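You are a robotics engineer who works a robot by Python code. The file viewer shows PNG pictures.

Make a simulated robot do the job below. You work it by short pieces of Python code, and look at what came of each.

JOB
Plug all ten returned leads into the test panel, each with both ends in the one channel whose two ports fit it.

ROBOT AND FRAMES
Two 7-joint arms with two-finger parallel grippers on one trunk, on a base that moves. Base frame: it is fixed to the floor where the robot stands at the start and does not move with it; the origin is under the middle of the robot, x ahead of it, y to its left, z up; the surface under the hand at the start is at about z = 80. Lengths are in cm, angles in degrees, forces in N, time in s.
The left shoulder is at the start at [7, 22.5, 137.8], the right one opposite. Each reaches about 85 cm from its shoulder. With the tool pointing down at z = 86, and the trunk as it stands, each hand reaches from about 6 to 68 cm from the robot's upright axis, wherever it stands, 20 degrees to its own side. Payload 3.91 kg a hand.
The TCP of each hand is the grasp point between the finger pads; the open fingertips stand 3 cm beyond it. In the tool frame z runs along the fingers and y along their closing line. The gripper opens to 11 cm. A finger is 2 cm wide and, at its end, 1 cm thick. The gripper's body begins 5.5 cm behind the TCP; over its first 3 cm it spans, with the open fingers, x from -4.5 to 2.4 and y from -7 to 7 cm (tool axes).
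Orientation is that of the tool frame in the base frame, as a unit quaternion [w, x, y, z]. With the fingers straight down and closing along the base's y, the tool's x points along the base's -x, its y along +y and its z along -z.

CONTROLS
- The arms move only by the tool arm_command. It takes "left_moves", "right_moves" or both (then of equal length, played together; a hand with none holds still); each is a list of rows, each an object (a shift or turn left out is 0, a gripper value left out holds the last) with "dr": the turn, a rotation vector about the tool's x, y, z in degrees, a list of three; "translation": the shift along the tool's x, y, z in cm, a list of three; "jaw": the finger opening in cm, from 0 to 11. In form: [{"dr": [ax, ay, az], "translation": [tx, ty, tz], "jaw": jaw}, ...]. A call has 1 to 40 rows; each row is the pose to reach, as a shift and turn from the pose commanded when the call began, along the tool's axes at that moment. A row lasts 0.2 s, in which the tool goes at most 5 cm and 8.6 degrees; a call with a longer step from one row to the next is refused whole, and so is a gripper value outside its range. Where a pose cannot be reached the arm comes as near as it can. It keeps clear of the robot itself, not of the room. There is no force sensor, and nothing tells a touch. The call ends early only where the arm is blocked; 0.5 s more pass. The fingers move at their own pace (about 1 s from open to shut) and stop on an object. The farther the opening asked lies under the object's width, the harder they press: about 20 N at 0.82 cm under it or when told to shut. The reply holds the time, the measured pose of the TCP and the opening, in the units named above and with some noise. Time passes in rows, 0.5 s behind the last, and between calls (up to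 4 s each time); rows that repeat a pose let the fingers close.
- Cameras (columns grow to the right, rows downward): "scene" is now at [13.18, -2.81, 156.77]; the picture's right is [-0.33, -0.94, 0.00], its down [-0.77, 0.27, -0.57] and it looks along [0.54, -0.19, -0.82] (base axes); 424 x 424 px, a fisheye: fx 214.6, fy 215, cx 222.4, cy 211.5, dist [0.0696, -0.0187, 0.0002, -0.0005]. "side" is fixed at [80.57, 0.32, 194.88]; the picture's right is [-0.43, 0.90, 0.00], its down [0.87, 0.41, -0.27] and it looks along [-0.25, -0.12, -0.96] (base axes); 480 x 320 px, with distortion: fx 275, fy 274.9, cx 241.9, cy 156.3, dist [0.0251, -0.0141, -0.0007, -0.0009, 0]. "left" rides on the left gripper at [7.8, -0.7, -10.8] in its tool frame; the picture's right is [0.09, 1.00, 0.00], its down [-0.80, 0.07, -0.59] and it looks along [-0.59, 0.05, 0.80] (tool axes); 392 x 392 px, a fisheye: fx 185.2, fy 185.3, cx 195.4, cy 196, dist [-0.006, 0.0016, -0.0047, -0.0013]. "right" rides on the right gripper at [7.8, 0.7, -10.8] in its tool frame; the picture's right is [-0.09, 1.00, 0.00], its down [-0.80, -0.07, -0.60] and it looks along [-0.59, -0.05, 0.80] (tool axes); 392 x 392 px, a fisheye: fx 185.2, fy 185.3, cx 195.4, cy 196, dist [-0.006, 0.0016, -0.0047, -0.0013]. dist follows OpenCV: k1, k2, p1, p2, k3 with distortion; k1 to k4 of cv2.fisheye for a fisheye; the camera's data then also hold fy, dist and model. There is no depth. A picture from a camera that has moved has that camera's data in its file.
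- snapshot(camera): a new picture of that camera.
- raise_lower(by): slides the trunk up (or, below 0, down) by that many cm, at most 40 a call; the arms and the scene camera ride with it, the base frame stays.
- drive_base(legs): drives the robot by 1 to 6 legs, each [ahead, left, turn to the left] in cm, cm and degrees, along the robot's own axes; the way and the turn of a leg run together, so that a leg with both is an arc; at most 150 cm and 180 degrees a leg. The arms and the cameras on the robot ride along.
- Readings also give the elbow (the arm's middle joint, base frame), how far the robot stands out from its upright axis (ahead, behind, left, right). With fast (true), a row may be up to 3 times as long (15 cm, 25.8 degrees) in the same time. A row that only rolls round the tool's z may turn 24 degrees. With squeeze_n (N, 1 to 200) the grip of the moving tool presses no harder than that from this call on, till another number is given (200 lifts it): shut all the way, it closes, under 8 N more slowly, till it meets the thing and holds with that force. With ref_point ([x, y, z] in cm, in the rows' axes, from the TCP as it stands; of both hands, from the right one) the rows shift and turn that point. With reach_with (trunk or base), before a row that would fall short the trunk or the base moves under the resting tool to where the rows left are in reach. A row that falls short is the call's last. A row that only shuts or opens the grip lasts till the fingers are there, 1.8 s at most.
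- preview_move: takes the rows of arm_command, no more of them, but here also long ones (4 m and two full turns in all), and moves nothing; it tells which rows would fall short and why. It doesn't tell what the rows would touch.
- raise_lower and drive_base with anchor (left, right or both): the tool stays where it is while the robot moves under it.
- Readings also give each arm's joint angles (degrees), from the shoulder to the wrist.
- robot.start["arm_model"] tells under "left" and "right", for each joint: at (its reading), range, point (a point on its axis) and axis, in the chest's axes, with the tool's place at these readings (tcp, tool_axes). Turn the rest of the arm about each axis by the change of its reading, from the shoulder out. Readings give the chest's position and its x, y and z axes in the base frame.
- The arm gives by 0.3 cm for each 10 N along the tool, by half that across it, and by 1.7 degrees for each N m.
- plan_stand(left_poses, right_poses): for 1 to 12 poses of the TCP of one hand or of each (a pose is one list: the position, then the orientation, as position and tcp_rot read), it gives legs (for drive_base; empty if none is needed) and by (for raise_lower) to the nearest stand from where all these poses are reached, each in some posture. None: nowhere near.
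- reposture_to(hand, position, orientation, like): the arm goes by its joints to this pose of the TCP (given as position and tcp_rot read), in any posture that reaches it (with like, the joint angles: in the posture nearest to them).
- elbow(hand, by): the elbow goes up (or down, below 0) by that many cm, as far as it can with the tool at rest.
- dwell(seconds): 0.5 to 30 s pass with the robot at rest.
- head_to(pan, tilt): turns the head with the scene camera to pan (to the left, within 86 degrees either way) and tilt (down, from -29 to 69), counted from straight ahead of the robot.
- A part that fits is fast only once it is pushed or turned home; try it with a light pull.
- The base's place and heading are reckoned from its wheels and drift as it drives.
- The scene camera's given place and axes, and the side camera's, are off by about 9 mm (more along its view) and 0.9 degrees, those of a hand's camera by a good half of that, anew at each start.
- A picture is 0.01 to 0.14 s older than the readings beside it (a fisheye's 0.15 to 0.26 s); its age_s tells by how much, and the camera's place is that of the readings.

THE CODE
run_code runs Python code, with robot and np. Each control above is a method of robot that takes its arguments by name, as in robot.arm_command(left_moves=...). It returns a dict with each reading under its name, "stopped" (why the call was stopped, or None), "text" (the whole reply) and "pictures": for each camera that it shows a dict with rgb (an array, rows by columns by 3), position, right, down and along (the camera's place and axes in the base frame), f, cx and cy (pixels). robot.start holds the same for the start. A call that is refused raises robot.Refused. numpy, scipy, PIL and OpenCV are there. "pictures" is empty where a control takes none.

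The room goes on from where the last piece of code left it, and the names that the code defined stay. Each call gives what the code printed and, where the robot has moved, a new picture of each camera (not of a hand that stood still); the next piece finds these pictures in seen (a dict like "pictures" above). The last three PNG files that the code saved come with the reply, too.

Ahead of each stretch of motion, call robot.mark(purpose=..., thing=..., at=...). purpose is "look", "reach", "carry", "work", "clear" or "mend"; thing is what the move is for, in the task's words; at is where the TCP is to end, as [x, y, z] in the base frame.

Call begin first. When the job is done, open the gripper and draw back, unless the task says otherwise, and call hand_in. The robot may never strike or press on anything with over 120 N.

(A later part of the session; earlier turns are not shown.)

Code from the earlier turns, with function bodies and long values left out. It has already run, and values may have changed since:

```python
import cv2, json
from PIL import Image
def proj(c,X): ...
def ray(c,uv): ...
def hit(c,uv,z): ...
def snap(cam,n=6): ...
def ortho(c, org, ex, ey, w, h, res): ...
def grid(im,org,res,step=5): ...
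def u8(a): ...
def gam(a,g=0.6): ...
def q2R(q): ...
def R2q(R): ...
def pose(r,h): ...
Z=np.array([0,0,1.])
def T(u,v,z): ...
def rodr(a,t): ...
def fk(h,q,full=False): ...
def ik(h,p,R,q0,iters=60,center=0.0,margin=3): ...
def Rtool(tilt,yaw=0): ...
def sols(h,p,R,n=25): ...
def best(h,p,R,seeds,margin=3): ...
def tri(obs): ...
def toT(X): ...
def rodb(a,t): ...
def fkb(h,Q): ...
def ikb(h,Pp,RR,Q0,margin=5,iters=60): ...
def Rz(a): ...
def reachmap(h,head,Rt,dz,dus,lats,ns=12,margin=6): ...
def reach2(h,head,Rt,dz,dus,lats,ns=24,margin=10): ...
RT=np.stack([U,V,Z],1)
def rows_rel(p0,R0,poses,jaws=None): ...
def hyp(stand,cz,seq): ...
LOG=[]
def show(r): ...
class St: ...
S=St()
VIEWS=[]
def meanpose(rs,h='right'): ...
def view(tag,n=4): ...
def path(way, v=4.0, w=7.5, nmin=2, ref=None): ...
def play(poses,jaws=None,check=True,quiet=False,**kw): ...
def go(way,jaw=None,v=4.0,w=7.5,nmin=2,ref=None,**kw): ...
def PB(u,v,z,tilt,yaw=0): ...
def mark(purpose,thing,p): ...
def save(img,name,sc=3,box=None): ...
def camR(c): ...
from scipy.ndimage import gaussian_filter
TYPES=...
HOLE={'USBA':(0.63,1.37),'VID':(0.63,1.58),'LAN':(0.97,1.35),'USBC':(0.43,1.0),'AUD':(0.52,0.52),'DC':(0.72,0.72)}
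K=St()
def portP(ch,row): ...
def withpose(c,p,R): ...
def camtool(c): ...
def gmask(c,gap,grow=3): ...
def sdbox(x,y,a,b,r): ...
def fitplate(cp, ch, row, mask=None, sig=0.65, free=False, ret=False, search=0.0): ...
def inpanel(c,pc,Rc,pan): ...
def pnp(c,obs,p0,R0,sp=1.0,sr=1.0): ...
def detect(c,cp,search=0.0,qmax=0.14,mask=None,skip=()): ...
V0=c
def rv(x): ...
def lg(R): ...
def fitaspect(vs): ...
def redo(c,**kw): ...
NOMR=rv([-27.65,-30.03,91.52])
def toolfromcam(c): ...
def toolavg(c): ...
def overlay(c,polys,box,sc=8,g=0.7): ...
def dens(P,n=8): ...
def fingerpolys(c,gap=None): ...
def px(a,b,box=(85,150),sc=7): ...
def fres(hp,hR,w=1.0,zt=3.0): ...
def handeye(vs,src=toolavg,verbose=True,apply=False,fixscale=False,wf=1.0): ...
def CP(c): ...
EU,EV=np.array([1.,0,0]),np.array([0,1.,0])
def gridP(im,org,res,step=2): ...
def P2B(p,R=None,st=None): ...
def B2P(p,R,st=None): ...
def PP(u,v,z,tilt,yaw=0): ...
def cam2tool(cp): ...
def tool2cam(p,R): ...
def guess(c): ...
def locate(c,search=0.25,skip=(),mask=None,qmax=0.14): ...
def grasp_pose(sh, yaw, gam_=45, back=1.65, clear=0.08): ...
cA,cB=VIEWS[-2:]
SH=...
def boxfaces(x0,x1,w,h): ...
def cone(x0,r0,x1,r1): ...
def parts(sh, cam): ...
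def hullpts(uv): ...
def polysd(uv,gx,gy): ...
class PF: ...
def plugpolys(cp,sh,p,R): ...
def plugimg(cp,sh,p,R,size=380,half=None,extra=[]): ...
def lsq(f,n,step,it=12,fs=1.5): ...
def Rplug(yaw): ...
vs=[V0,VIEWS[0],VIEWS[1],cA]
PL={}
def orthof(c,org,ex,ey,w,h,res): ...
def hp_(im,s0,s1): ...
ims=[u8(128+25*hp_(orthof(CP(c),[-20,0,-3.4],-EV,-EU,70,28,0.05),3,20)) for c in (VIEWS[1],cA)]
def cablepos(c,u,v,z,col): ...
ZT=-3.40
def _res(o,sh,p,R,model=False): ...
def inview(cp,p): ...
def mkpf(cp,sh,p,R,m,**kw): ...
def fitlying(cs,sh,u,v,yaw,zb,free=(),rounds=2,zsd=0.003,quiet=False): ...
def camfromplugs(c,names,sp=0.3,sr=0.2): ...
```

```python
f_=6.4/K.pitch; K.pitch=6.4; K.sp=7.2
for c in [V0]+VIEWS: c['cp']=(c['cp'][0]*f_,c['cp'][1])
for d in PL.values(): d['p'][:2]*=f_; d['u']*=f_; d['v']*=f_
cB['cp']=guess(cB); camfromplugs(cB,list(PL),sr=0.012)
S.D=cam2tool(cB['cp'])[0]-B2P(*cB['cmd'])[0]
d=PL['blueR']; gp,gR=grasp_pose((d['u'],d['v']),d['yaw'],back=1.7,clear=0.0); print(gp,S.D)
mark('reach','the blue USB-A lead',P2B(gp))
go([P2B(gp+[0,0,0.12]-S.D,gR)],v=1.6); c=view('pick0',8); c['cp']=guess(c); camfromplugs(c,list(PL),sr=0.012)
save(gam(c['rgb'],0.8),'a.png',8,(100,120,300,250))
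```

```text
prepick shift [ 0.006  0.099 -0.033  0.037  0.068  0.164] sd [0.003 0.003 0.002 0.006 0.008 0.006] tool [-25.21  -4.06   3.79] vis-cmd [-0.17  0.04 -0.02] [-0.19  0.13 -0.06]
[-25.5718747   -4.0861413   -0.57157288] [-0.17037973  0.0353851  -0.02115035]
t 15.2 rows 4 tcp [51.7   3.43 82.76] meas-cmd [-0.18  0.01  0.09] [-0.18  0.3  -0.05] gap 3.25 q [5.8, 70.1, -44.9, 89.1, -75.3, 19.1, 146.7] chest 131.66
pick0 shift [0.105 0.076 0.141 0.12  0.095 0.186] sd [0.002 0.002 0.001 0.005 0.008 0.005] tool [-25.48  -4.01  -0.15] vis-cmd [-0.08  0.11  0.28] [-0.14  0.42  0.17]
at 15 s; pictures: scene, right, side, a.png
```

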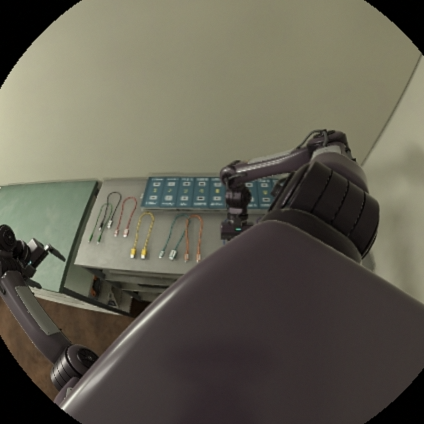

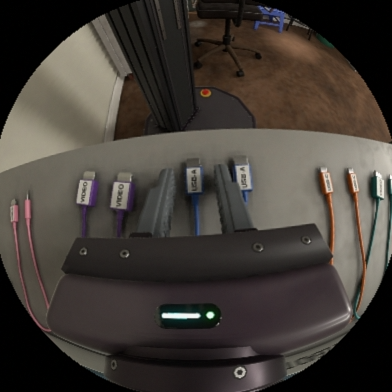

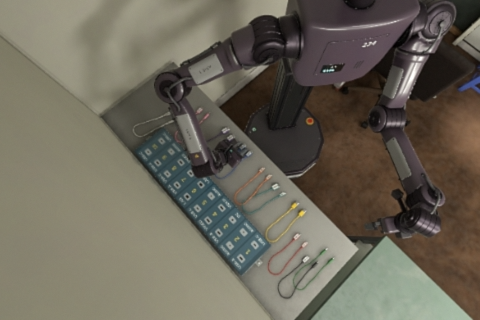

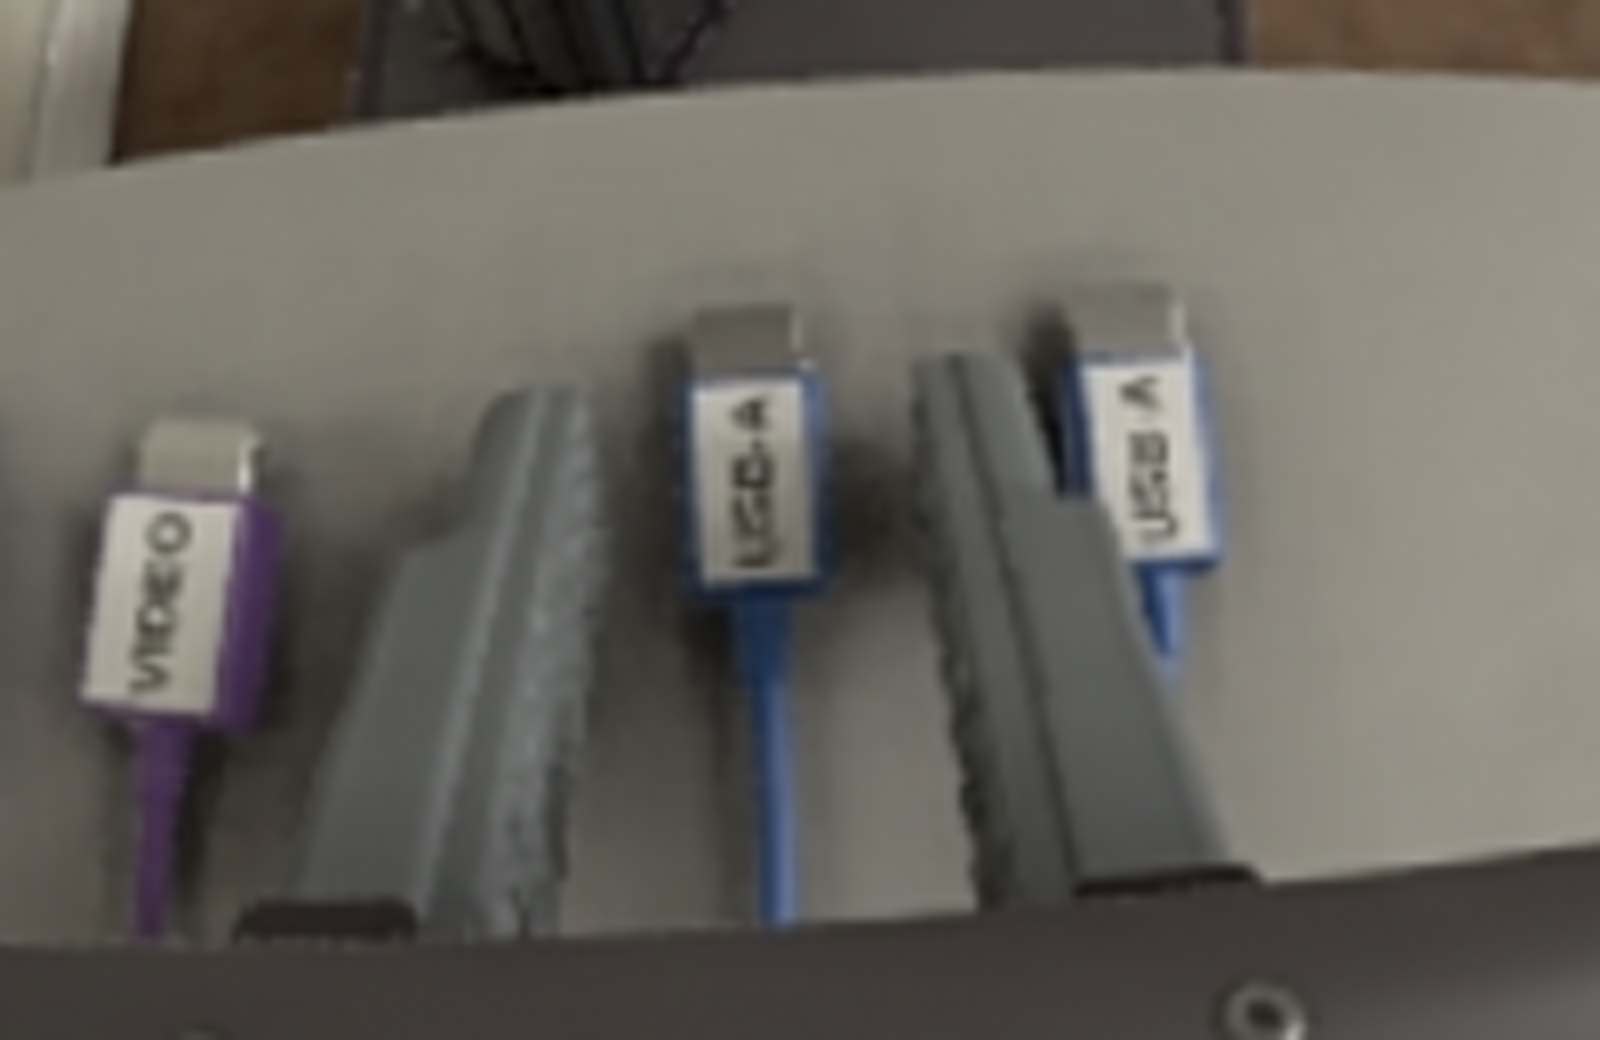

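```python
c0=VIEWS[-1]; c=view('pick0b',8); print(np.abs(c['rgb']-c0['rgb']).max(),c['position'],c0['position'],c['age_s'])
c['cp']=guess(c); camfromplugs(c,list(PL),sr=0.012)
print(seen['right']['position'],seen['right']['age_s'],np.abs(seen['right']['rgb']-c0['rgb']).max())
for r in LOG[-6:]: print(r['t'],r['chest position'],r['trunk travel left (down, up)'],r['right_joint angles'])
```

```text
2.5 [ 51.74 -15.95  95.98] [ 51.74 -15.95  95.98] 0.233
pick0b shift [0.105 0.076 0.141 0.12  0.095 0.186] sd [0.002 0.002 0.001 0.005 0.008 0.005] tool [-25.48  -4.01  -0.15] vis-cmd [-0.08  0.11  0.28] [-0.14  0.42  0.17]
[ 51.74 -15.95  95.98] 0.233 5.5
5.3 [13.98, -0.7, 131.86] [-81.3, 12.7] [-37.4, 129.7, 31.4, 122.5, -62.1, 18.6, 150.3]
8.2 [13.97, -0.71, 131.82] [-81.3, 12.7] [-33.3, 103.7, 8.6, 112.5, -59.5, -2.8, 148.5]
9.9 [14.05, -0.74, 131.98] [-81.3, 12.7] [-11.7, 102.9, -33.8, 101.4, -39.0, -4.6, 156.2]
11.4 [13.98, -0.8, 132.02] [-81.3, 12.7] [-3.9, 112.3, -37.2, 120.4, -45.6, 10.6, 169.7]
14.0 [13.93, -0.73, 131.79] [-81.3, 12.7] [-4.5, 74.8, -30.7, 97.1, -77.7, 20.7, 151.0]
15.2 [14.1, -0.69, 131.66] [-81.3, 12.7] [5.8, 70.1, -44.9, 89.1, -75.3, 19.1, 146.7]
at 15 s; pictures: none, as the robot has not moved
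```

```python
def dwell(t=0.5):
    r=robot.dwell(seconds=t); LOG.append(r); S.r=r; p,R=pose(r,'right'); print('t',r['t'],'meas-cmd',toT(p-S.p).round(2),toT(lg(R@S.R.T)).round(2),'gap',r['right_finger_gap'],r['right_joint angles']); return r
dwell(); c=view('pick0c',8); print(np.abs(c['rgb']-c0['rgb']).max())
c['cp']=c0['cp']; camfromplugs(c,list(PL),sr=0.012)
```

```text
t 15.7 meas-cmd [-0.19  0.01  0.09] [-0.08  0.32 -0.09] gap 3.26 [5.8, 70.1, -44.9, 89.1, -75.2, 19.1, 146.7]
196.625
pick0c shift [ 0.022 -0.056 -0.17   0.049  0.086  0.011] sd [0.002 0.002 0.001 0.005 0.008 0.005] tool [-25.47  -4.05  -0.32] vis-cmd [-0.07  0.07  0.11] [-0.1   0.51  0.18]
at 16 s; pictures: scene, side
```

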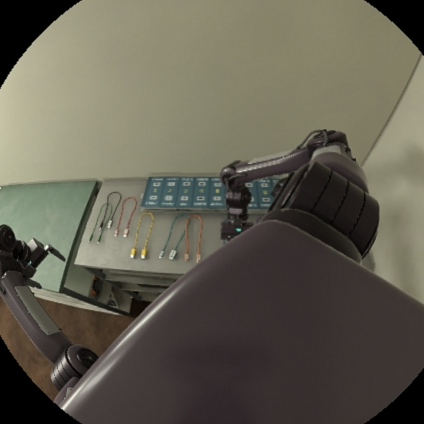

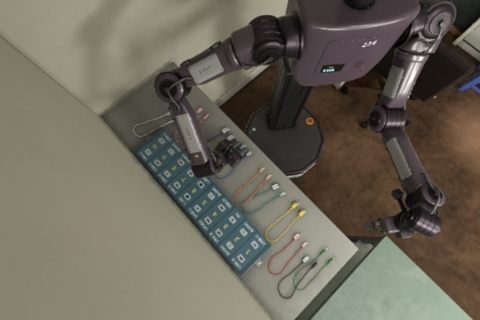

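```python
def go(way,jaw=None,v=4.0,w=7.5,nmin=2,ref=None,soft=True,**kw):
    ps=path(way,v,w,nmin,ref); jw=None
    if soft:   # ease out: the last row is a very short one, so that the picture behind it is settled
        (p0,R0),(p1,R1)=ps[-2] if len(ps)>1 else (S.p,S.R),ps[-1]; a=0.04
        ps=ps[:-1]+[(p1+a*(p0-p1),rv(a*lg(R0@R1.T))@R1),(p1,R1)]
    if jaw is not None: jw=[jaw]*len(ps)
    return play(ps,jw,**kw)
def nudge(d,rot=(0,0,0),about=None,**kw):
    # shift (and turn about a point) given in the panel's frame
    pR=K.pan[S.stand][1]; dR=pR@rv(rot)@pR.T; a=S.p if about is None else S.p+S.R@about
    return (a+dR@(S.p-a)+pR@np.asarray(d,float),dR@S.R)
c1=VIEWS[-1]
go([nudge([-0.05,-0.04,-0.27])],nmin=1); c=view('pick1',8); c['cp']=(c1['cp'][0]+[-0.05,-0.04,-0.27],c1['cp'][1]); camfromplugs(c,list(PL),sr=0.012)
```

```text
t 16.3 rows 2 tcp [51.71  3.42 82.75] meas-cmd [-0.13  0.04  0.35] [-0.1   0.43 -0.08] gap 3.26 q [7.3, 70.3, -46.9, 88.7, -74.8, 19.9, 146.7] chest 131.67
pick1 shift [0.073 0.031 0.271 0.025 0.085 0.005] sd [0.002 0.002 0.001 0.005 0.008 0.005] tool [-25.47  -4.06  -0.32] vis-cmd [-0.02  0.1   0.38] [-0.07  0.6   0.18]
at 16 s; pictures: scene, side
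```

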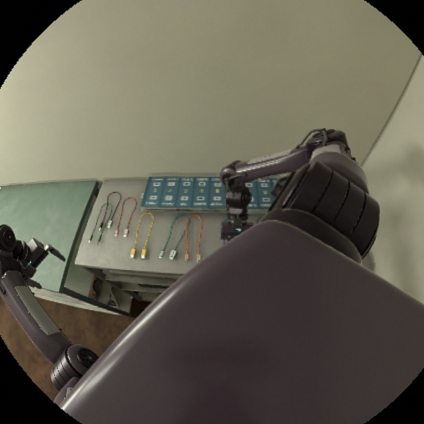

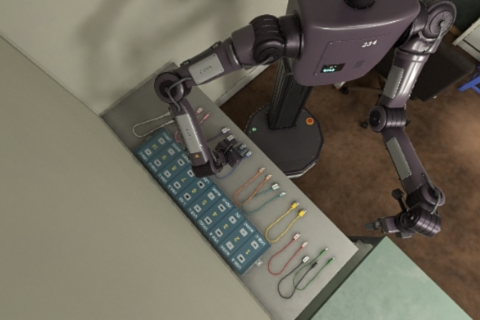

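```python
K.hp=np.array([7.73,0.67,-10.41]); K.hR=rv([-0.42,0.25,0.0])@NOMR
for k in K.pan: K.pan[k][0][2]=83.4
K.pan[1]=(T(77.15,7.32,83.4),RT@Rz(-0.44))
def C1z(c):
    p,R=cam2tool(c['cp']); return (p+R@[-1,0,3])[2]-ZT
print([round(C1z(c),3) for c in VIEWS[-3:]])
mark('reach','the blue USB-A lead',S.p+[0,0,0.27])
w=nudge([0.05,0,0.27]); play([w,w,w],[None,0,0])
c=view('grip',8); c['cp']=VIEWS[-2]['cp']; camfromplugs(c,[k for k in PL if k!='blueR'],sr=0.012); print(C1z(c))
Image.fromarray(np.hstack([overlay(x,[],(160,145,230,215),10,0.8) for x in VIEWS[-2:]])).save('a.png')
```

```text
[np.float64(0.177), np.float64(0.011), np.float64(0.017)]
t 17.4 rows 3 tcp [51.66  3.34 82.79] meas-cmd [-0.22 -0.04  0.12] [-0.15  0.15 -0.04] gap 1.44 q [6.9, 70.8, -46.8, 89.5, -74.2, 19.7, 147.2] chest 131.7
grip shift [ 0.03  -0.063 -0.007  0.013  0.071  0.016] sd [0.002 0.002 0.001 0.005 0.008 0.005] tool [-25.55  -4.13  -0.57] vis-cmd [-0.32  0.01  0.16] [-0.09  0.59  0.14]
0.013800681053061759
at 17 s; pictures: scene, right, side, a.png
```

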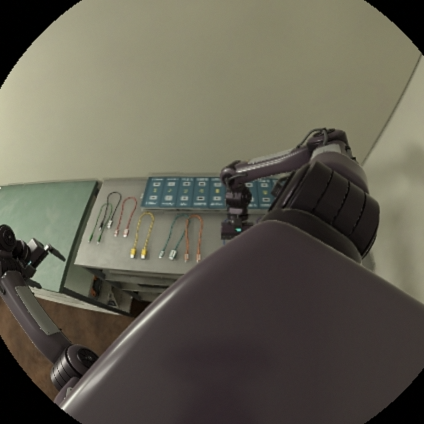

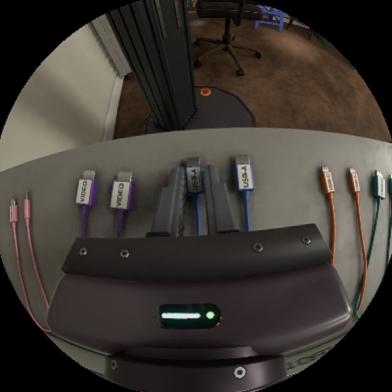

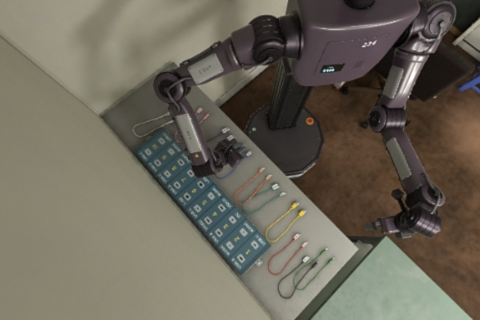

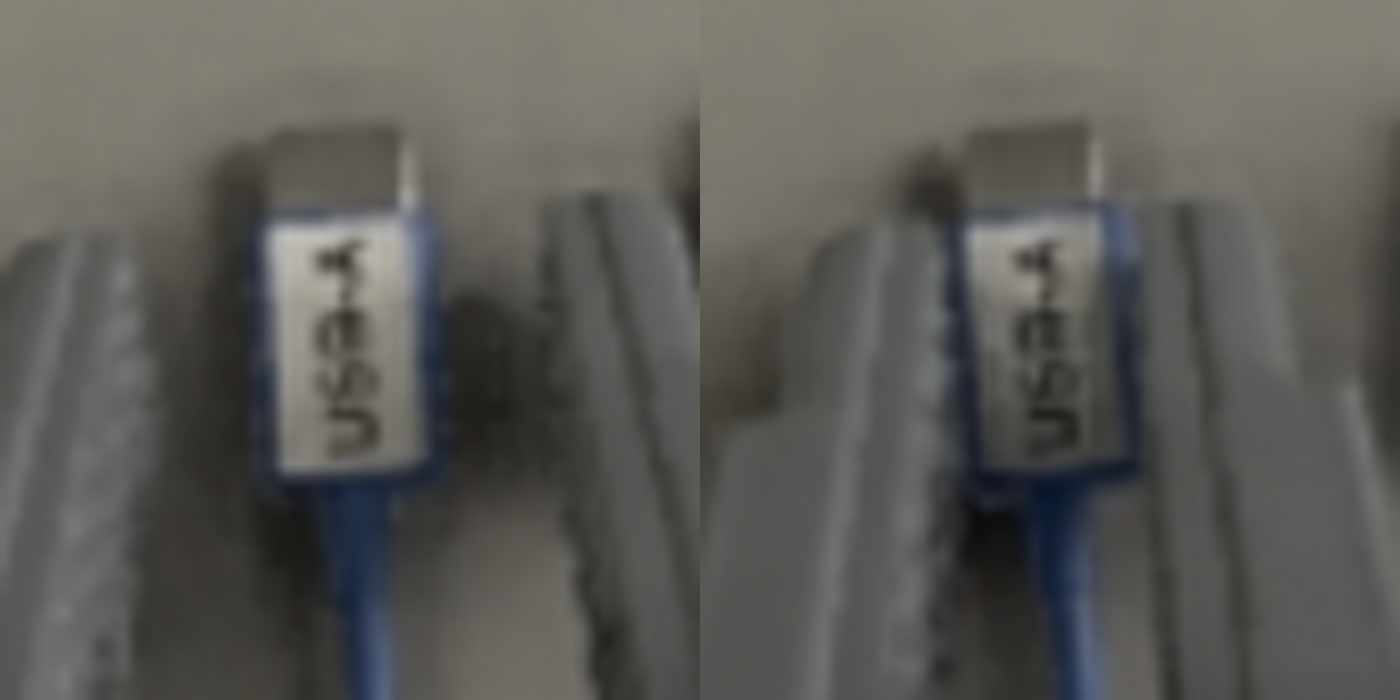

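```python
SH['USBA'].update(W=1.55,H=0.805,L=2.41,ll=2.19,lw=1.235,Lt=0.85); SH['VID'].update(W=1.9,H=1.05,L=2.6,ll=2.4,lw=1.72,Lt=0.92); SH['USBC'].update(W=1.2,H=0.6,L=2.14,ll=1.98,lw=0.95,Lt=0.58); SH['AUD'].update(W=0.86,H=0.86,L=2.28,Lt=1.27)
def tightmask(c,gap,grow=0):
    ct=camtool(c); m=np.zeros((392*4,392*4),np.uint8)
    for sg in(-1,1):
        pts=np.array([[x,sg*(gap/2+0.12+y),z] for x in(-1,1) for y in(0,1.2) for z in np.linspace(-6,3.0,5)])
        cv2.fillConvexPoly(m,cv2.convexHull(np.round(proj(ct,pts)*4+1.5).astype(np.int32)),1)
    m=cv2.resize(m.astype(np.float32),(392,392),interpolation=cv2.INTER_AREA)>0.02
    return cv2.dilate(m.astype(np.uint8),np.ones((3,3),np.uint8))>0 if grow else m
def fithand(c,sh,p,R,sd=(0.3,0.15,0.002,0.3,0.3,3),extra=None,quiet=False,pad=2.5):
    # plug pose in the tool's frame; sd: priors along the plug's x, y, z (cm) and about them (deg)
    ct=camtool(c); m=tightmask(c,c['gap'])
    if extra is not None: m=m|extra
    tot=np.zeros(6); p0,R0=p,R
    for rd in range(2):
        q=PF(ct,sh,p,R,m,pad=pad)
        un=lambda x:(p0+R0@(tot+x)[:3],R0@rv((tot+x)[3:]))
        x,s_,e=lsq(lambda x:np.r_[q.res(sh,*un(x)),(tot+x)/np.array(sd)],6,[.01,.01,.01,.3,.3,.3],it=8); p,R=un(x); tot=tot+x
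    if not quiet: print('in hand: change',tot.round(3),'rms %.2f'%e.std(),'shoulder in tool',p.round(3))
    return p,R
c=VIEWS[-1]; tp,tR=cam2tool(c['cp']); d=PL['blueR']
p,R=tR.T@(d['p']-tp),tR.T@d['R']
RN=Rtool(-45).T@Rplug(0); C1=np.array([-1,0,3.])
print('nominal axes err',lg(RN.T@R).round(2),'rel C1',(RN.T@(p-C1)).round(3))
G=St(); G.sh=SH['USBA']; G.p,G.R=fithand(c,G.sh,p,R); print('rel C1',(RN.T@(G.p-C1)).round(3),lg(RN.T@G.R).round(2))
Image.fromarray(plugimg(camtool(c),G.sh,G.p,G.R,700)).save('a.png')
RINS=Rtool(45)@RN
def ins_pose(ch,row,h,Rp=None):
    # tool pose (panel frame) with the plug's tip h above the port
    Rp=RINS if Rp is None else Rp; R=Rp@G.R.T
    return portP(ch,row)+[0,0,h+G.sh['Lt']]-R@G.p,R
print(RINS.round(2),ins_pose(7,1,0)[0])
S.D=np.array([-0.3,0,0.1])
tp,tR=B2P(S.p,S.R); ip,iR=ins_pose(7,1,2.0)
ref=G.p
def viaplug(pp,tilt,yaw=0): R=Rtool(tilt,yaw); return P2B(np.array(pp,float)-R@G.p,R)
mark('carry','the blue USB-A lead',P2B(ip))
go([viaplug([-27.5,-4.4,0.0],-42),viaplug([-12,-7,4.5],0),P2B(ip-S.D,iR)],ref=G.p,v=3.5,w=7); c=view('preins',8); locate(c)
save(gam(c['rgb'],0.8),'b.png',3)
```

```text
nominal axes err [ 0.03  0.63 -0.21] rel C1 [ 1.691 -0.059  0.375]
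in hand: change [ 0.076  0.123 -0.001 -0.306  0.402  0.84 ] rms 1.07 shoulder in tool [ 0.514 -0.064  3.986]
rel C1 [1.768 0.064 0.373] [-0.27  1.04  0.63]
[[ 0.  0. -1.]
 [ 0. -1.  0.]
 [-1. -0. -0.]] [ 1.20274351 -9.55966065  4.07649977]
t 20.8 rows 16 tcp [78.22 -2.23 89.31] meas-cmd [-0.36  0.02 -0.07] [-0.14 -0.02 -0.23] gap 1.43 q [-4.3, 100.2, -58.2, 111.1, -2.8, -47.6, 144.8] chest 131.7
preins plates 13 rms 0.089 tool [ 0.83 -9.62  6.16] vis-read [-0.32 -0.01  0.42] [-0.26  0.81 -0.11] vis-cmd [-0.68 -0.06  0.18] [-0.41  0.73 -0.3 ]
at 21 s; pictures: scene, right, side, a.png, b.png
```

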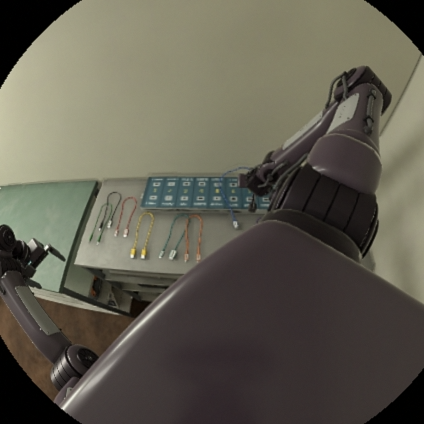

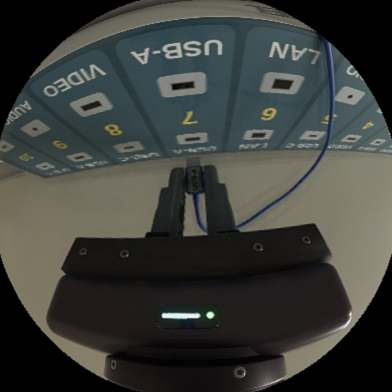

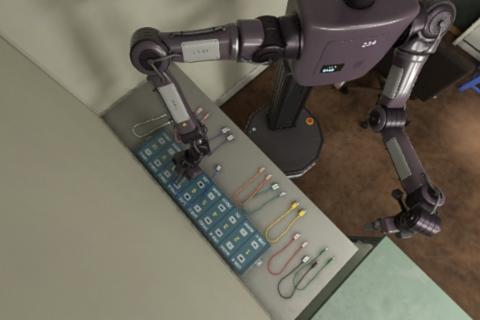

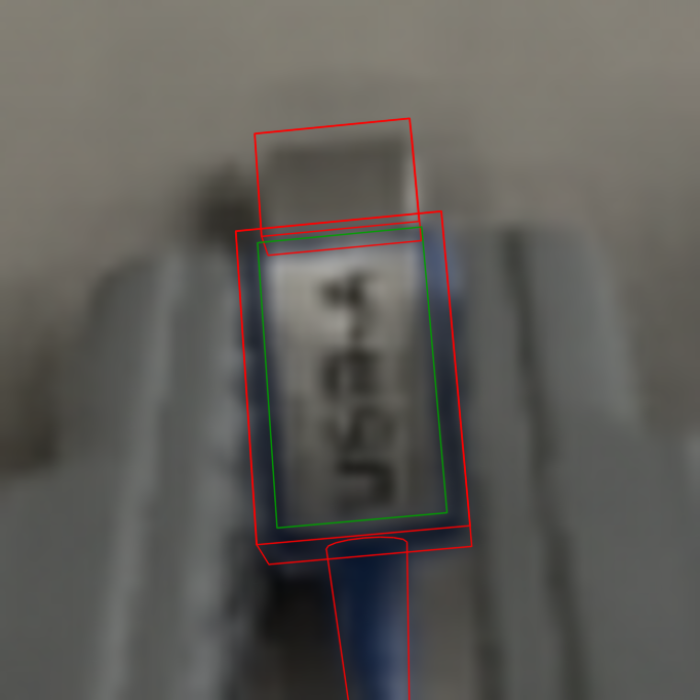

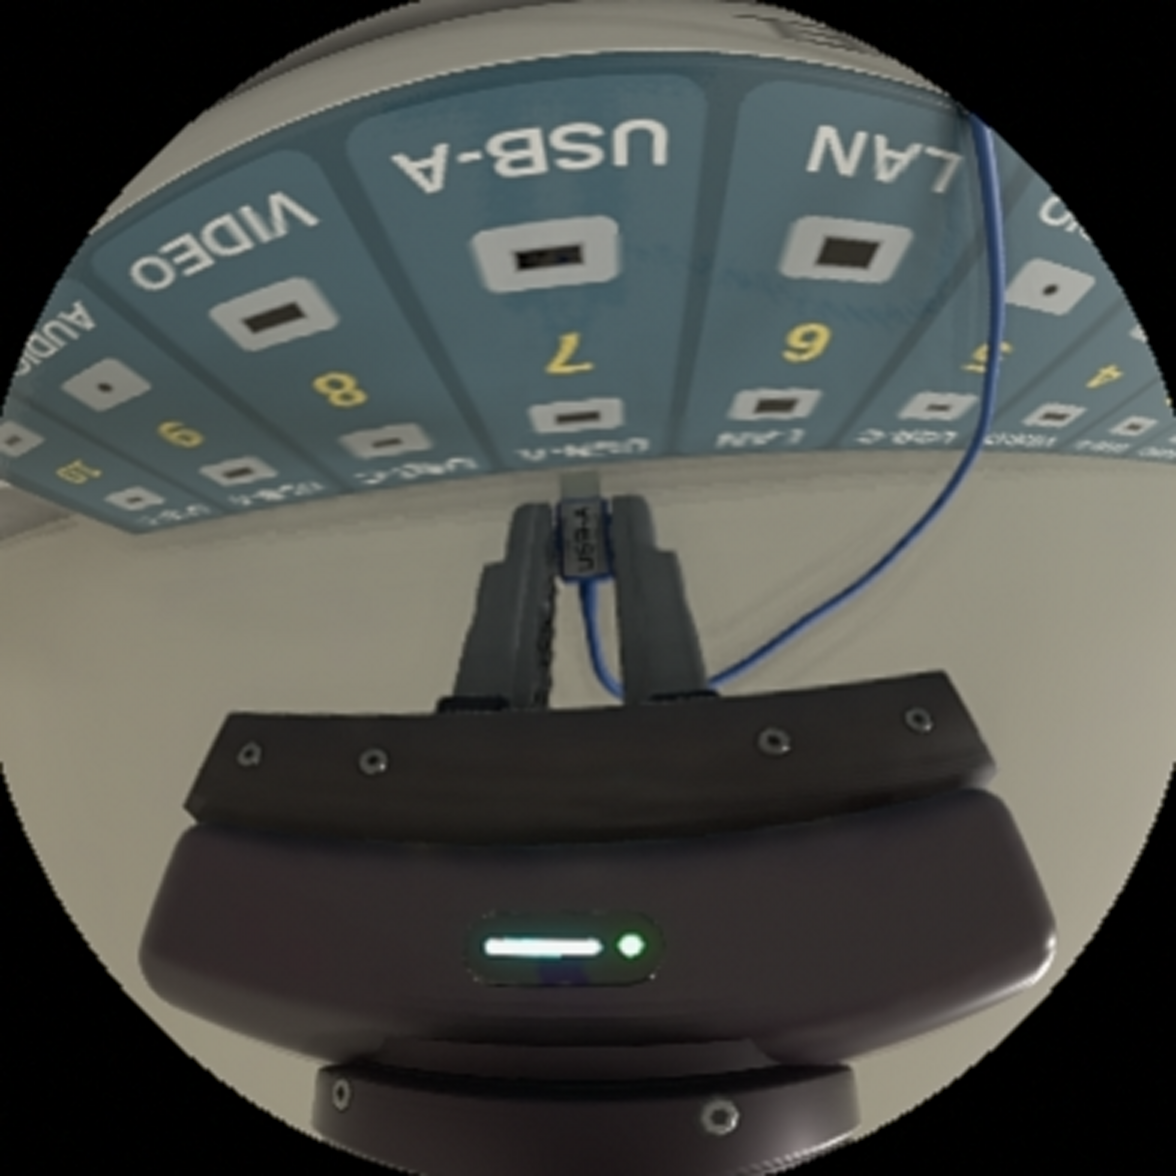

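```python
def _res(o,sh,p,R,model=False):
    ps=parts(sh,R.T@(o.cp['position']-p)); Ls={'bg':np.ones(o.gx.shape,np.float32)}
    for n,q in ps:
        a=np.clip(0.5-2*polysd(proj(o.cp,q@R.T+p),o.gx,o.gy),0,1)
        for k in Ls: Ls[k]=Ls[k]*(1-a)
        Ls[n]=a
    LL=np.stack(list(Ls.values()),-1); LL=(LL[::2,::2]+LL[1::2,::2]+LL[::2,1::2]+LL[1::2,1::2])/4
    A=gaussian_filter(LL,(o.sig,o.sig,0))[o.sel]; Ac=gaussian_filter(LL,(PF.sigc,PF.sigc,0))[o.sel]; w=o.w[:,None]; nm=list(Ls)
    if not hasattr(o,'Q'):
        yy,xx=np.nonzero(o.sel); xx=(xx-xx.mean())/xx.std()/1.7; yy=(yy-yy.mean())/yy.std()/1.7; o.Q=np.stack([xx,yy,xx*yy,yy*yy,xx*xx,yy**3],1)
    def sol(A,y,lam):
        Aw=A*w; co=np.linalg.solve(Aw.T@Aw+np.diag(lam),Aw.T@(y*w)); return A@co
    grp=lambda A,ks:A[:,[i for i,n in enumerate(nm) if any(n.startswith(k) for k in ks)]].sum(1)[:,None]
    lam=np.full(A.shape[1],0.05); ym=o.Y.mean()
    yl=sol(np.hstack([A,A[:,:1]*o.B,grp(A,('label','text'))*o.Q,grp(A,('body',))*o.Q[:,:4]]),(o.Y-ym)[:,None],np.r_[lam,np.full(o.B.shape[1],0.15),np.full(10,0.1)])+ym
    yc=sol(np.hstack([Ac,grp(Ac,('body',))*o.Q[:,:2]]),o.Ch,np.r_[lam,0.3,0.3])
    if model: return yl[:,0],yc
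    return np.r_[(yl[:,0]-o.Y)*o.w,((yc-o.Ch)*w).ravel()]/8
PF.res=_res
cg,ci=VIEWS[-2:]; tp,tR=cam2tool(cg['cp']); d=PL['blueR']; p0_,R0_=tR.T@(d['p']-tp),tR.T@d['R']
ims=[]
for c in (VIEWS[-3],cg,ci):
    p,R=fithand(c,G.sh,p0_,R0_); c2=dict(c); c2['rgb']=c['rgb']*(1.7 if c is ci else 1)
    ims.append(np.vstack([plugimg(camtool(c2),G.sh,p0_,R0_,500,half=27),plugimg(camtool(c2),G.sh,p,R,500,half=27)]))
Image.fromarray(np.hstack(ims)).save('a.png')
Image.fromarray(np.hstack([overlay(dict(rgb=x['rgb']*k),[],(170,145,220,205),13,0.8) for x,k in ((cg,1),(ci,1.8))])).save('b.png')
```

```text
in hand: change [-0.038  0.063 -0.001  0.111  0.196 -0.401] rms 0.44 shoulder in tool [ 0.434 -0.005  3.905]
in hand: change [-0.019  0.118 -0.001  0.292 -0.032  1.315] rms 0.54 shoulder in tool [ 0.448 -0.059  3.918]
in hand: change [ 0.041  0.063 -0.     0.17  -0.243 -0.109] rms 0.60 shoulder in tool [ 0.49  -0.005  3.96 ]
at 21 s; pictures: a.png, b.png
```

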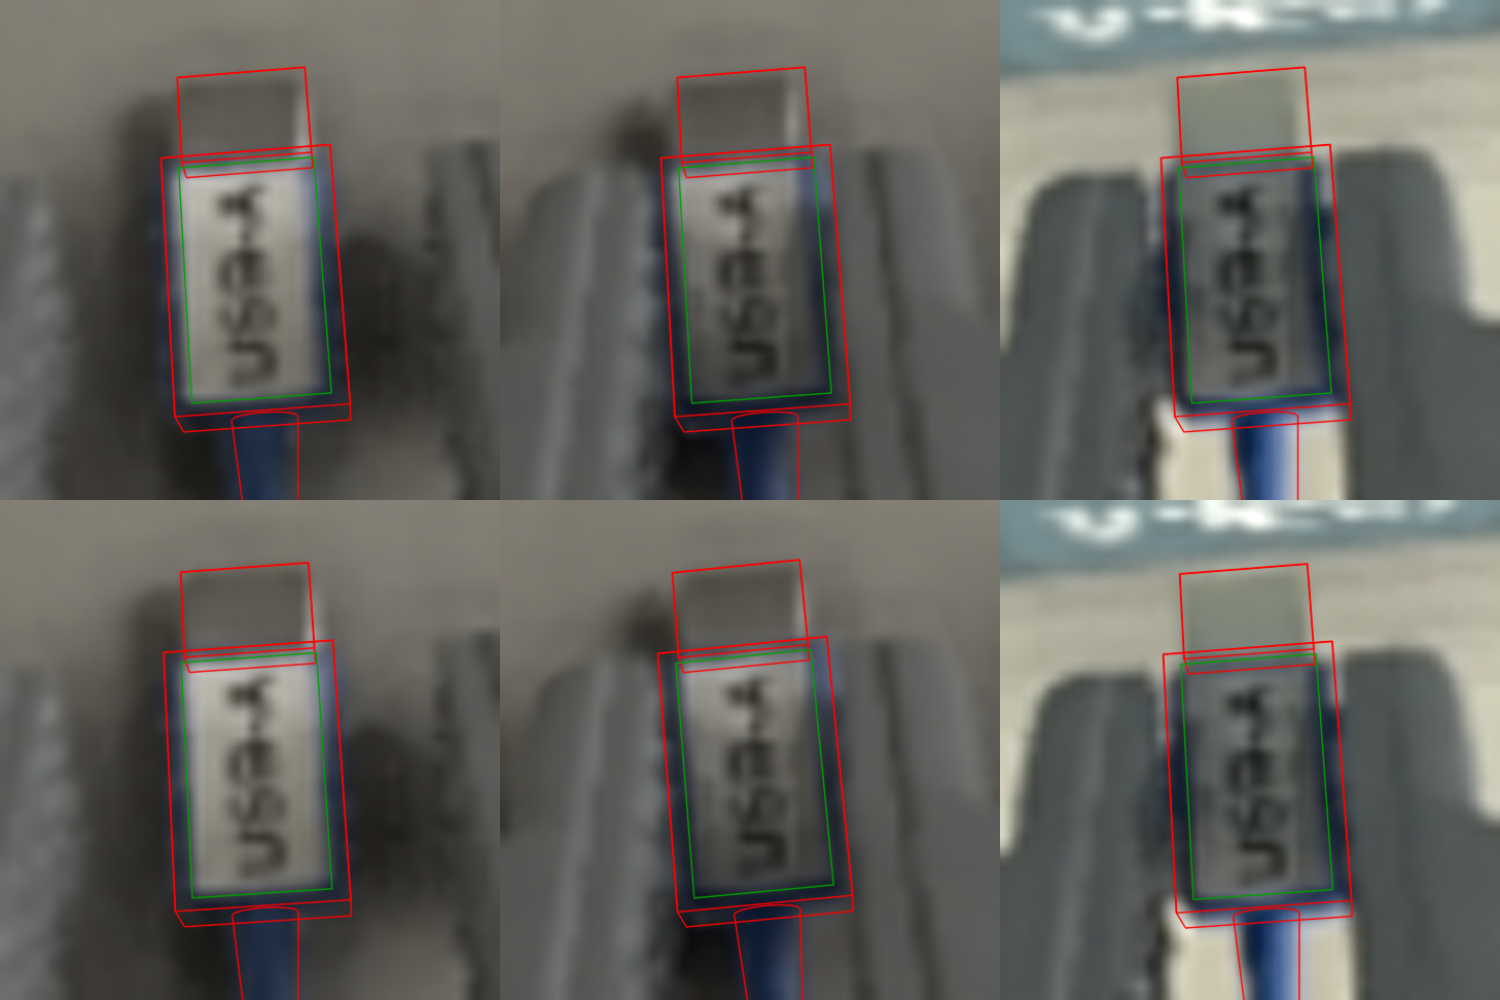

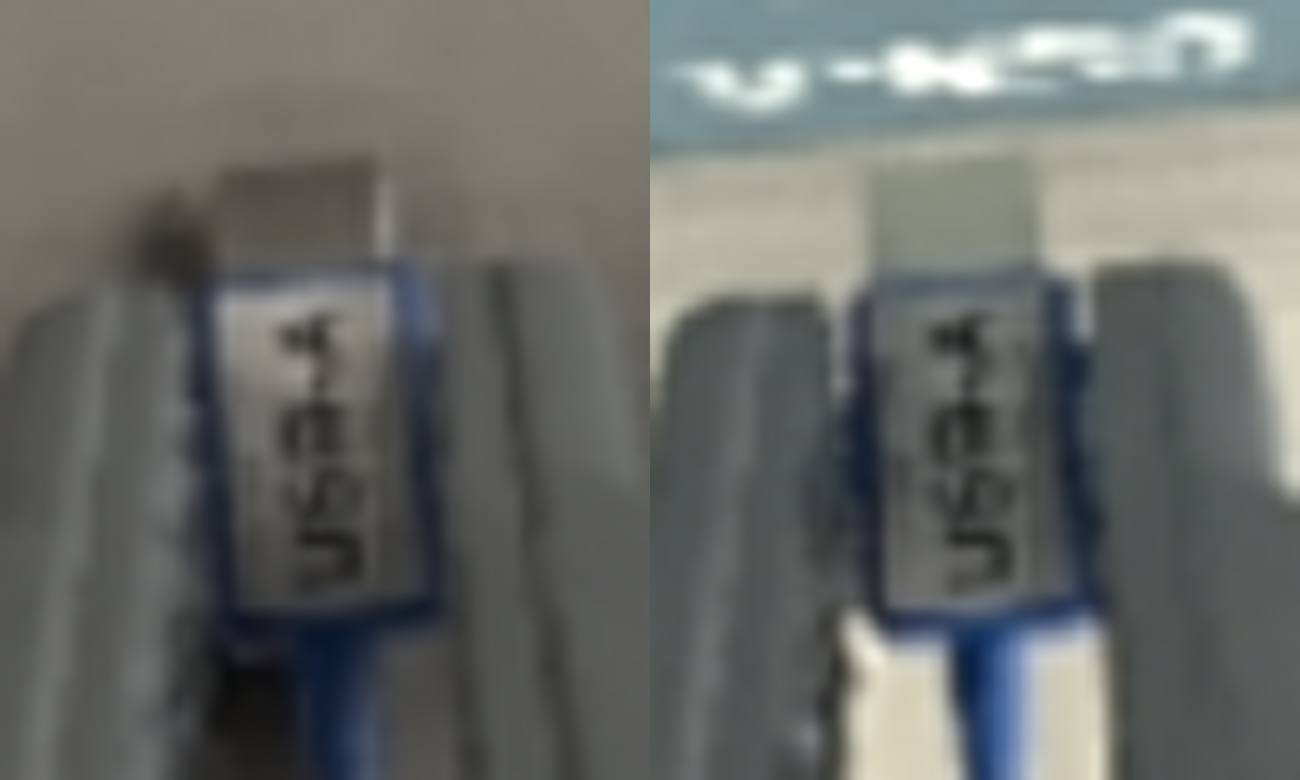

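```python
G.p=np.array([0.45,-0.005,3.92]); G.R=R0_.copy()
def tipstate(c,ch,row,quiet=False):
    tp,tR=cam2tool(c['cp']); Rp=tR@G.R; tip=tp+tR@G.p+Rp[:,0]*G.sh['Lt']; e=tip-portP(ch,row); er=lg(Rp@RINS.T)
    if not quiet: print('  tip-port',e.round(3),'turn',er.round(2))
    return e,er
def servo(c,ch,row,h,off=(0,0),rot=True):
    # commanded pose that puts the tip h above the port, given picture c taken at the present command
    e,er=tipstate(c,ch,row,True)
    return nudge(np.array([off[0],off[1],h])-e,-er if rot else (0,0,0),about=G.p+G.R[:,0]*G.sh['Lt'])
def portpoly(cp,ch,row):
    a,b=np.array(HOLE[TYPES[ch][row]])/2; return (proj(cp,portP(ch,row)+np.array([[-a,-b,0],[a,-b,0],[a,b,0],[-a,b,0],[-a,-b,0]])),(0,0,255))
def showins(c,ch,row,name='a.png',k=1.6):
    c2=dict(c); c2['rgb']=c['rgb']*k; box=(165,125,230,205)
    Image.fromarray(np.hstack([overlay(c2,[],box,10,0.85),overlay(c2,plugpolys(camtool(c),G.sh,G.p,G.R)+[portpoly(CP(c),ch,row)],box,10,0.85)])).save(name)
def locate(c,search=0.25,skip=(),mask=None,qmax=0.14,g=None):
    if g is None:
        g=guess(c); prev=[x for x in VIEWS[-6:] if x is not c and x.get('good') and x.get('obs') and x['stand']==c['stand'] and np.linalg.norm(lg(x['cmd'][1]@c['cmd'][1].T))<12]
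        if prev: x=prev[-1]; gx=guess(x); g=(g[0]+x['cp'][0]-gx[0],x['cp'][1]@gx[1].T@g[1])
    c['cp']=g; g0=guess(c)
    obs=detect(c,CP(c),search=search,skip=skip,mask=mask,qmax=qmax)
    if len(obs)<4: print(c['tag'],'few plates',len(obs)); c['obs']=obs; c['good']=False; return
    p,R,e=pnp(c,obs,*g,sp=0.4,sr=0.5); c['cp']=(p,R)
    obs=detect(c,CP(c),skip=skip,mask=mask,qmax=qmax); p,R,e=pnp(c,obs,p,R,sp=0.4,sr=0.5)
    keep=np.abs(e).max(1)<0.35; obs=[o for o,k in zip(obs,keep) if k]; p,R,e=pnp(c,obs,p,R,sp=0.4,sr=0.5)
    c['cp']=(p,R); c['obs']=obs; c['good']=len(obs)>=5; c['rms']=e.std()
    t=cam2tool(c['cp']); cm=B2P(*c['cmd'],c['stand'])
    print(c['tag'],'plates',len(obs),'rms',e.std().round(3),'tool',t[0].round(2),'vis-read',(p-g0[0]).round(2),lg(R@g0[1].T).round(2),'vis-cmd',(t[0]-cm[0]).round(2),lg(t[1]@cm[1].T).round(2))
ci=VIEWS[-1]; locate(ci,g=ci['cp']); tipstate(ci,7,1)
w=servo(ci,7,1,0.25); mark('carry','the blue USB-A lead',w[0])
go([w],v=1.5); c=view('near',8); locate(c,skip=[(7,1)]); tipstate(c,7,1); showins(c,7,1)
```

```text
preins plates 13 rms 0.089 tool [ 0.83 -9.62  6.16] vis-read [-0.32 -0.01  0.42] [-0.26  0.82 -0.12] vis-cmd [-0.68 -0.06  0.18] [-0.41  0.74 -0.31]
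  tip-port [-0.433 -0.026  2.143] turn [ 0.43  1.13 -0.62]
t 21.7 rows 3 tcp [78.75 -2.27 87.48] meas-cmd [-0.18 -0.05  0.04] [-0.13  0.08  0.02] gap 1.43 q [-5.5, 95.9, -58.2, 107.3, 1.5, -48.3, 139.6] chest 131.7
near plates 11 rms 0.096 tool [ 1.33 -9.66  4.13] vis-read [-0.32 -0.07  0.18] [-0.41  0.23  0.06] vis-cmd [-0.53 -0.13  0.09] [-0.49  0.29 -0.01]
  tip-port [ 0.179 -0.065  0.178] turn [-0.08 -0.44  0.31]
at 22 s; pictures: scene, right, side, a.png
```

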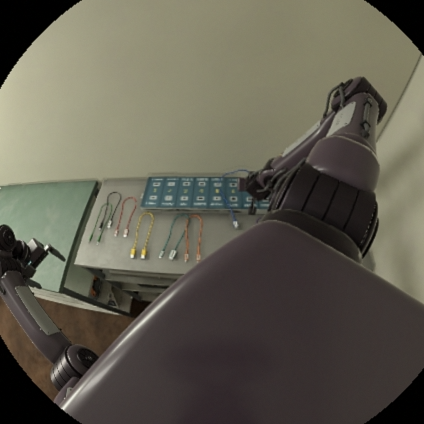

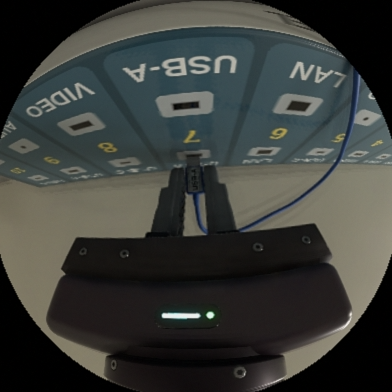

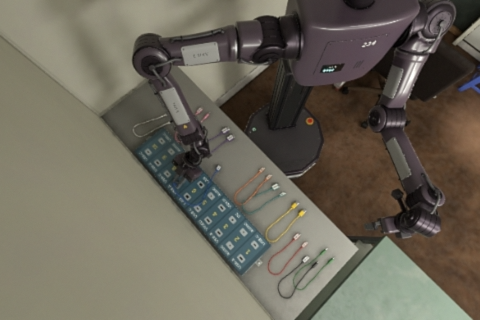

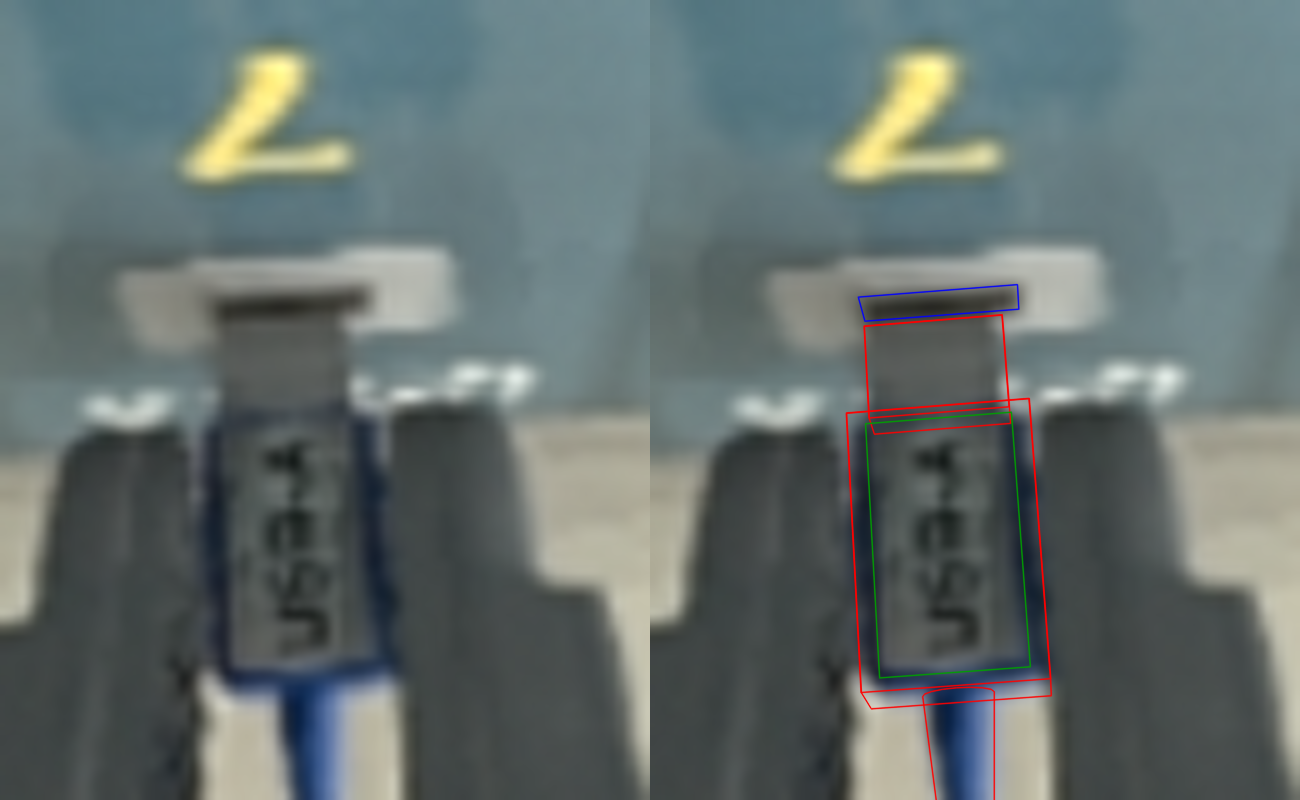

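```python
c=VIEWS[-1]; w=servo(c,7,1,0.08,rot=False)
go([w],nmin=1); c=view('near2',8); locate(c,skip=[(7,1)]); tipstate(c,7,1); showins(c,7,1)
```

```text
t 22.3 rows 2 tcp [78.62 -2.2  87.45] meas-cmd [-0.14 -0.04  0.11] [-0.11 -0.03  0.03] gap 1.43 q [-5.5, 95.8, -58.2, 107.6, 1.6, -48.7, 139.5] chest 131.7
near2 plates 11 rms 0.114 tool [ 1.19 -9.57  4.03] vis-read [-0.27 -0.03  0.02] [-0.28 -0.1  -0.19] vis-cmd [-0.49 -0.1   0.09] [-0.4  -0.11 -0.18]
  tip-port [0.068 0.023 0.097] turn [ 0.01 -0.84  0.14]
at 22 s; pictures: scene, side, a.png
```

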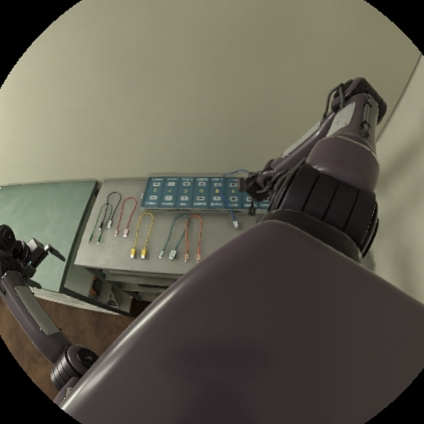

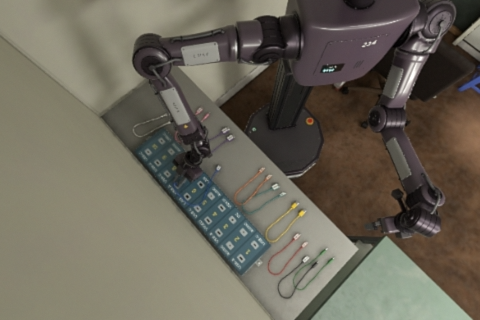

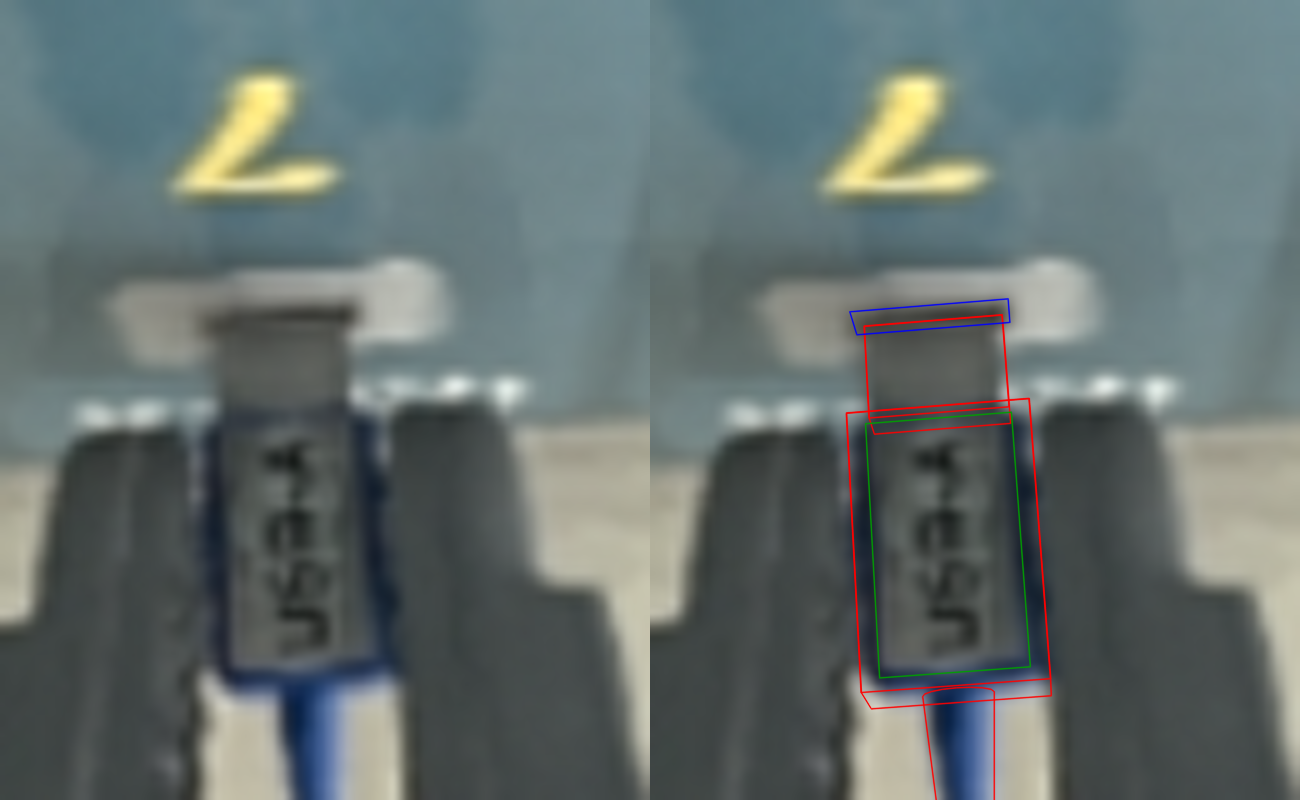

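```python
c=VIEWS[-1]; w=servo(c,7,1,-0.3,rot=False); mark('work','the blue USB-A lead',w[0]-[0,0,0.55])
go([w],v=0.5); c=view('in1',8); locate(c,skip=[(7,1)]); tipstate(c,7,1); showins(c,7,1)
```

```text
t 23.3 rows 3 tcp [78.43 -2.22 87.15] meas-cmd [-0.26 -0.04  0.21] [-0.16 -0.3  -0.02] gap 1.43 q [-5.8, 95.1, -58.3, 107.1, 2.7, -49.1, 138.6] chest 131.7
in1 plates 11 rms 0.092 tool [ 1.11 -9.59  3.8 ] vis-read [-0.26  0.03 -0.01] [-0.09 -0.02 -0.12] vis-cmd [-0.5  -0.1   0.26] [-0.26 -0.35 -0.17]
  tip-port [ 0.004  0.01  -0.122] turn [ 0.15 -1.08  0.15]
at 23 s; pictures: scene, side, a.png
```

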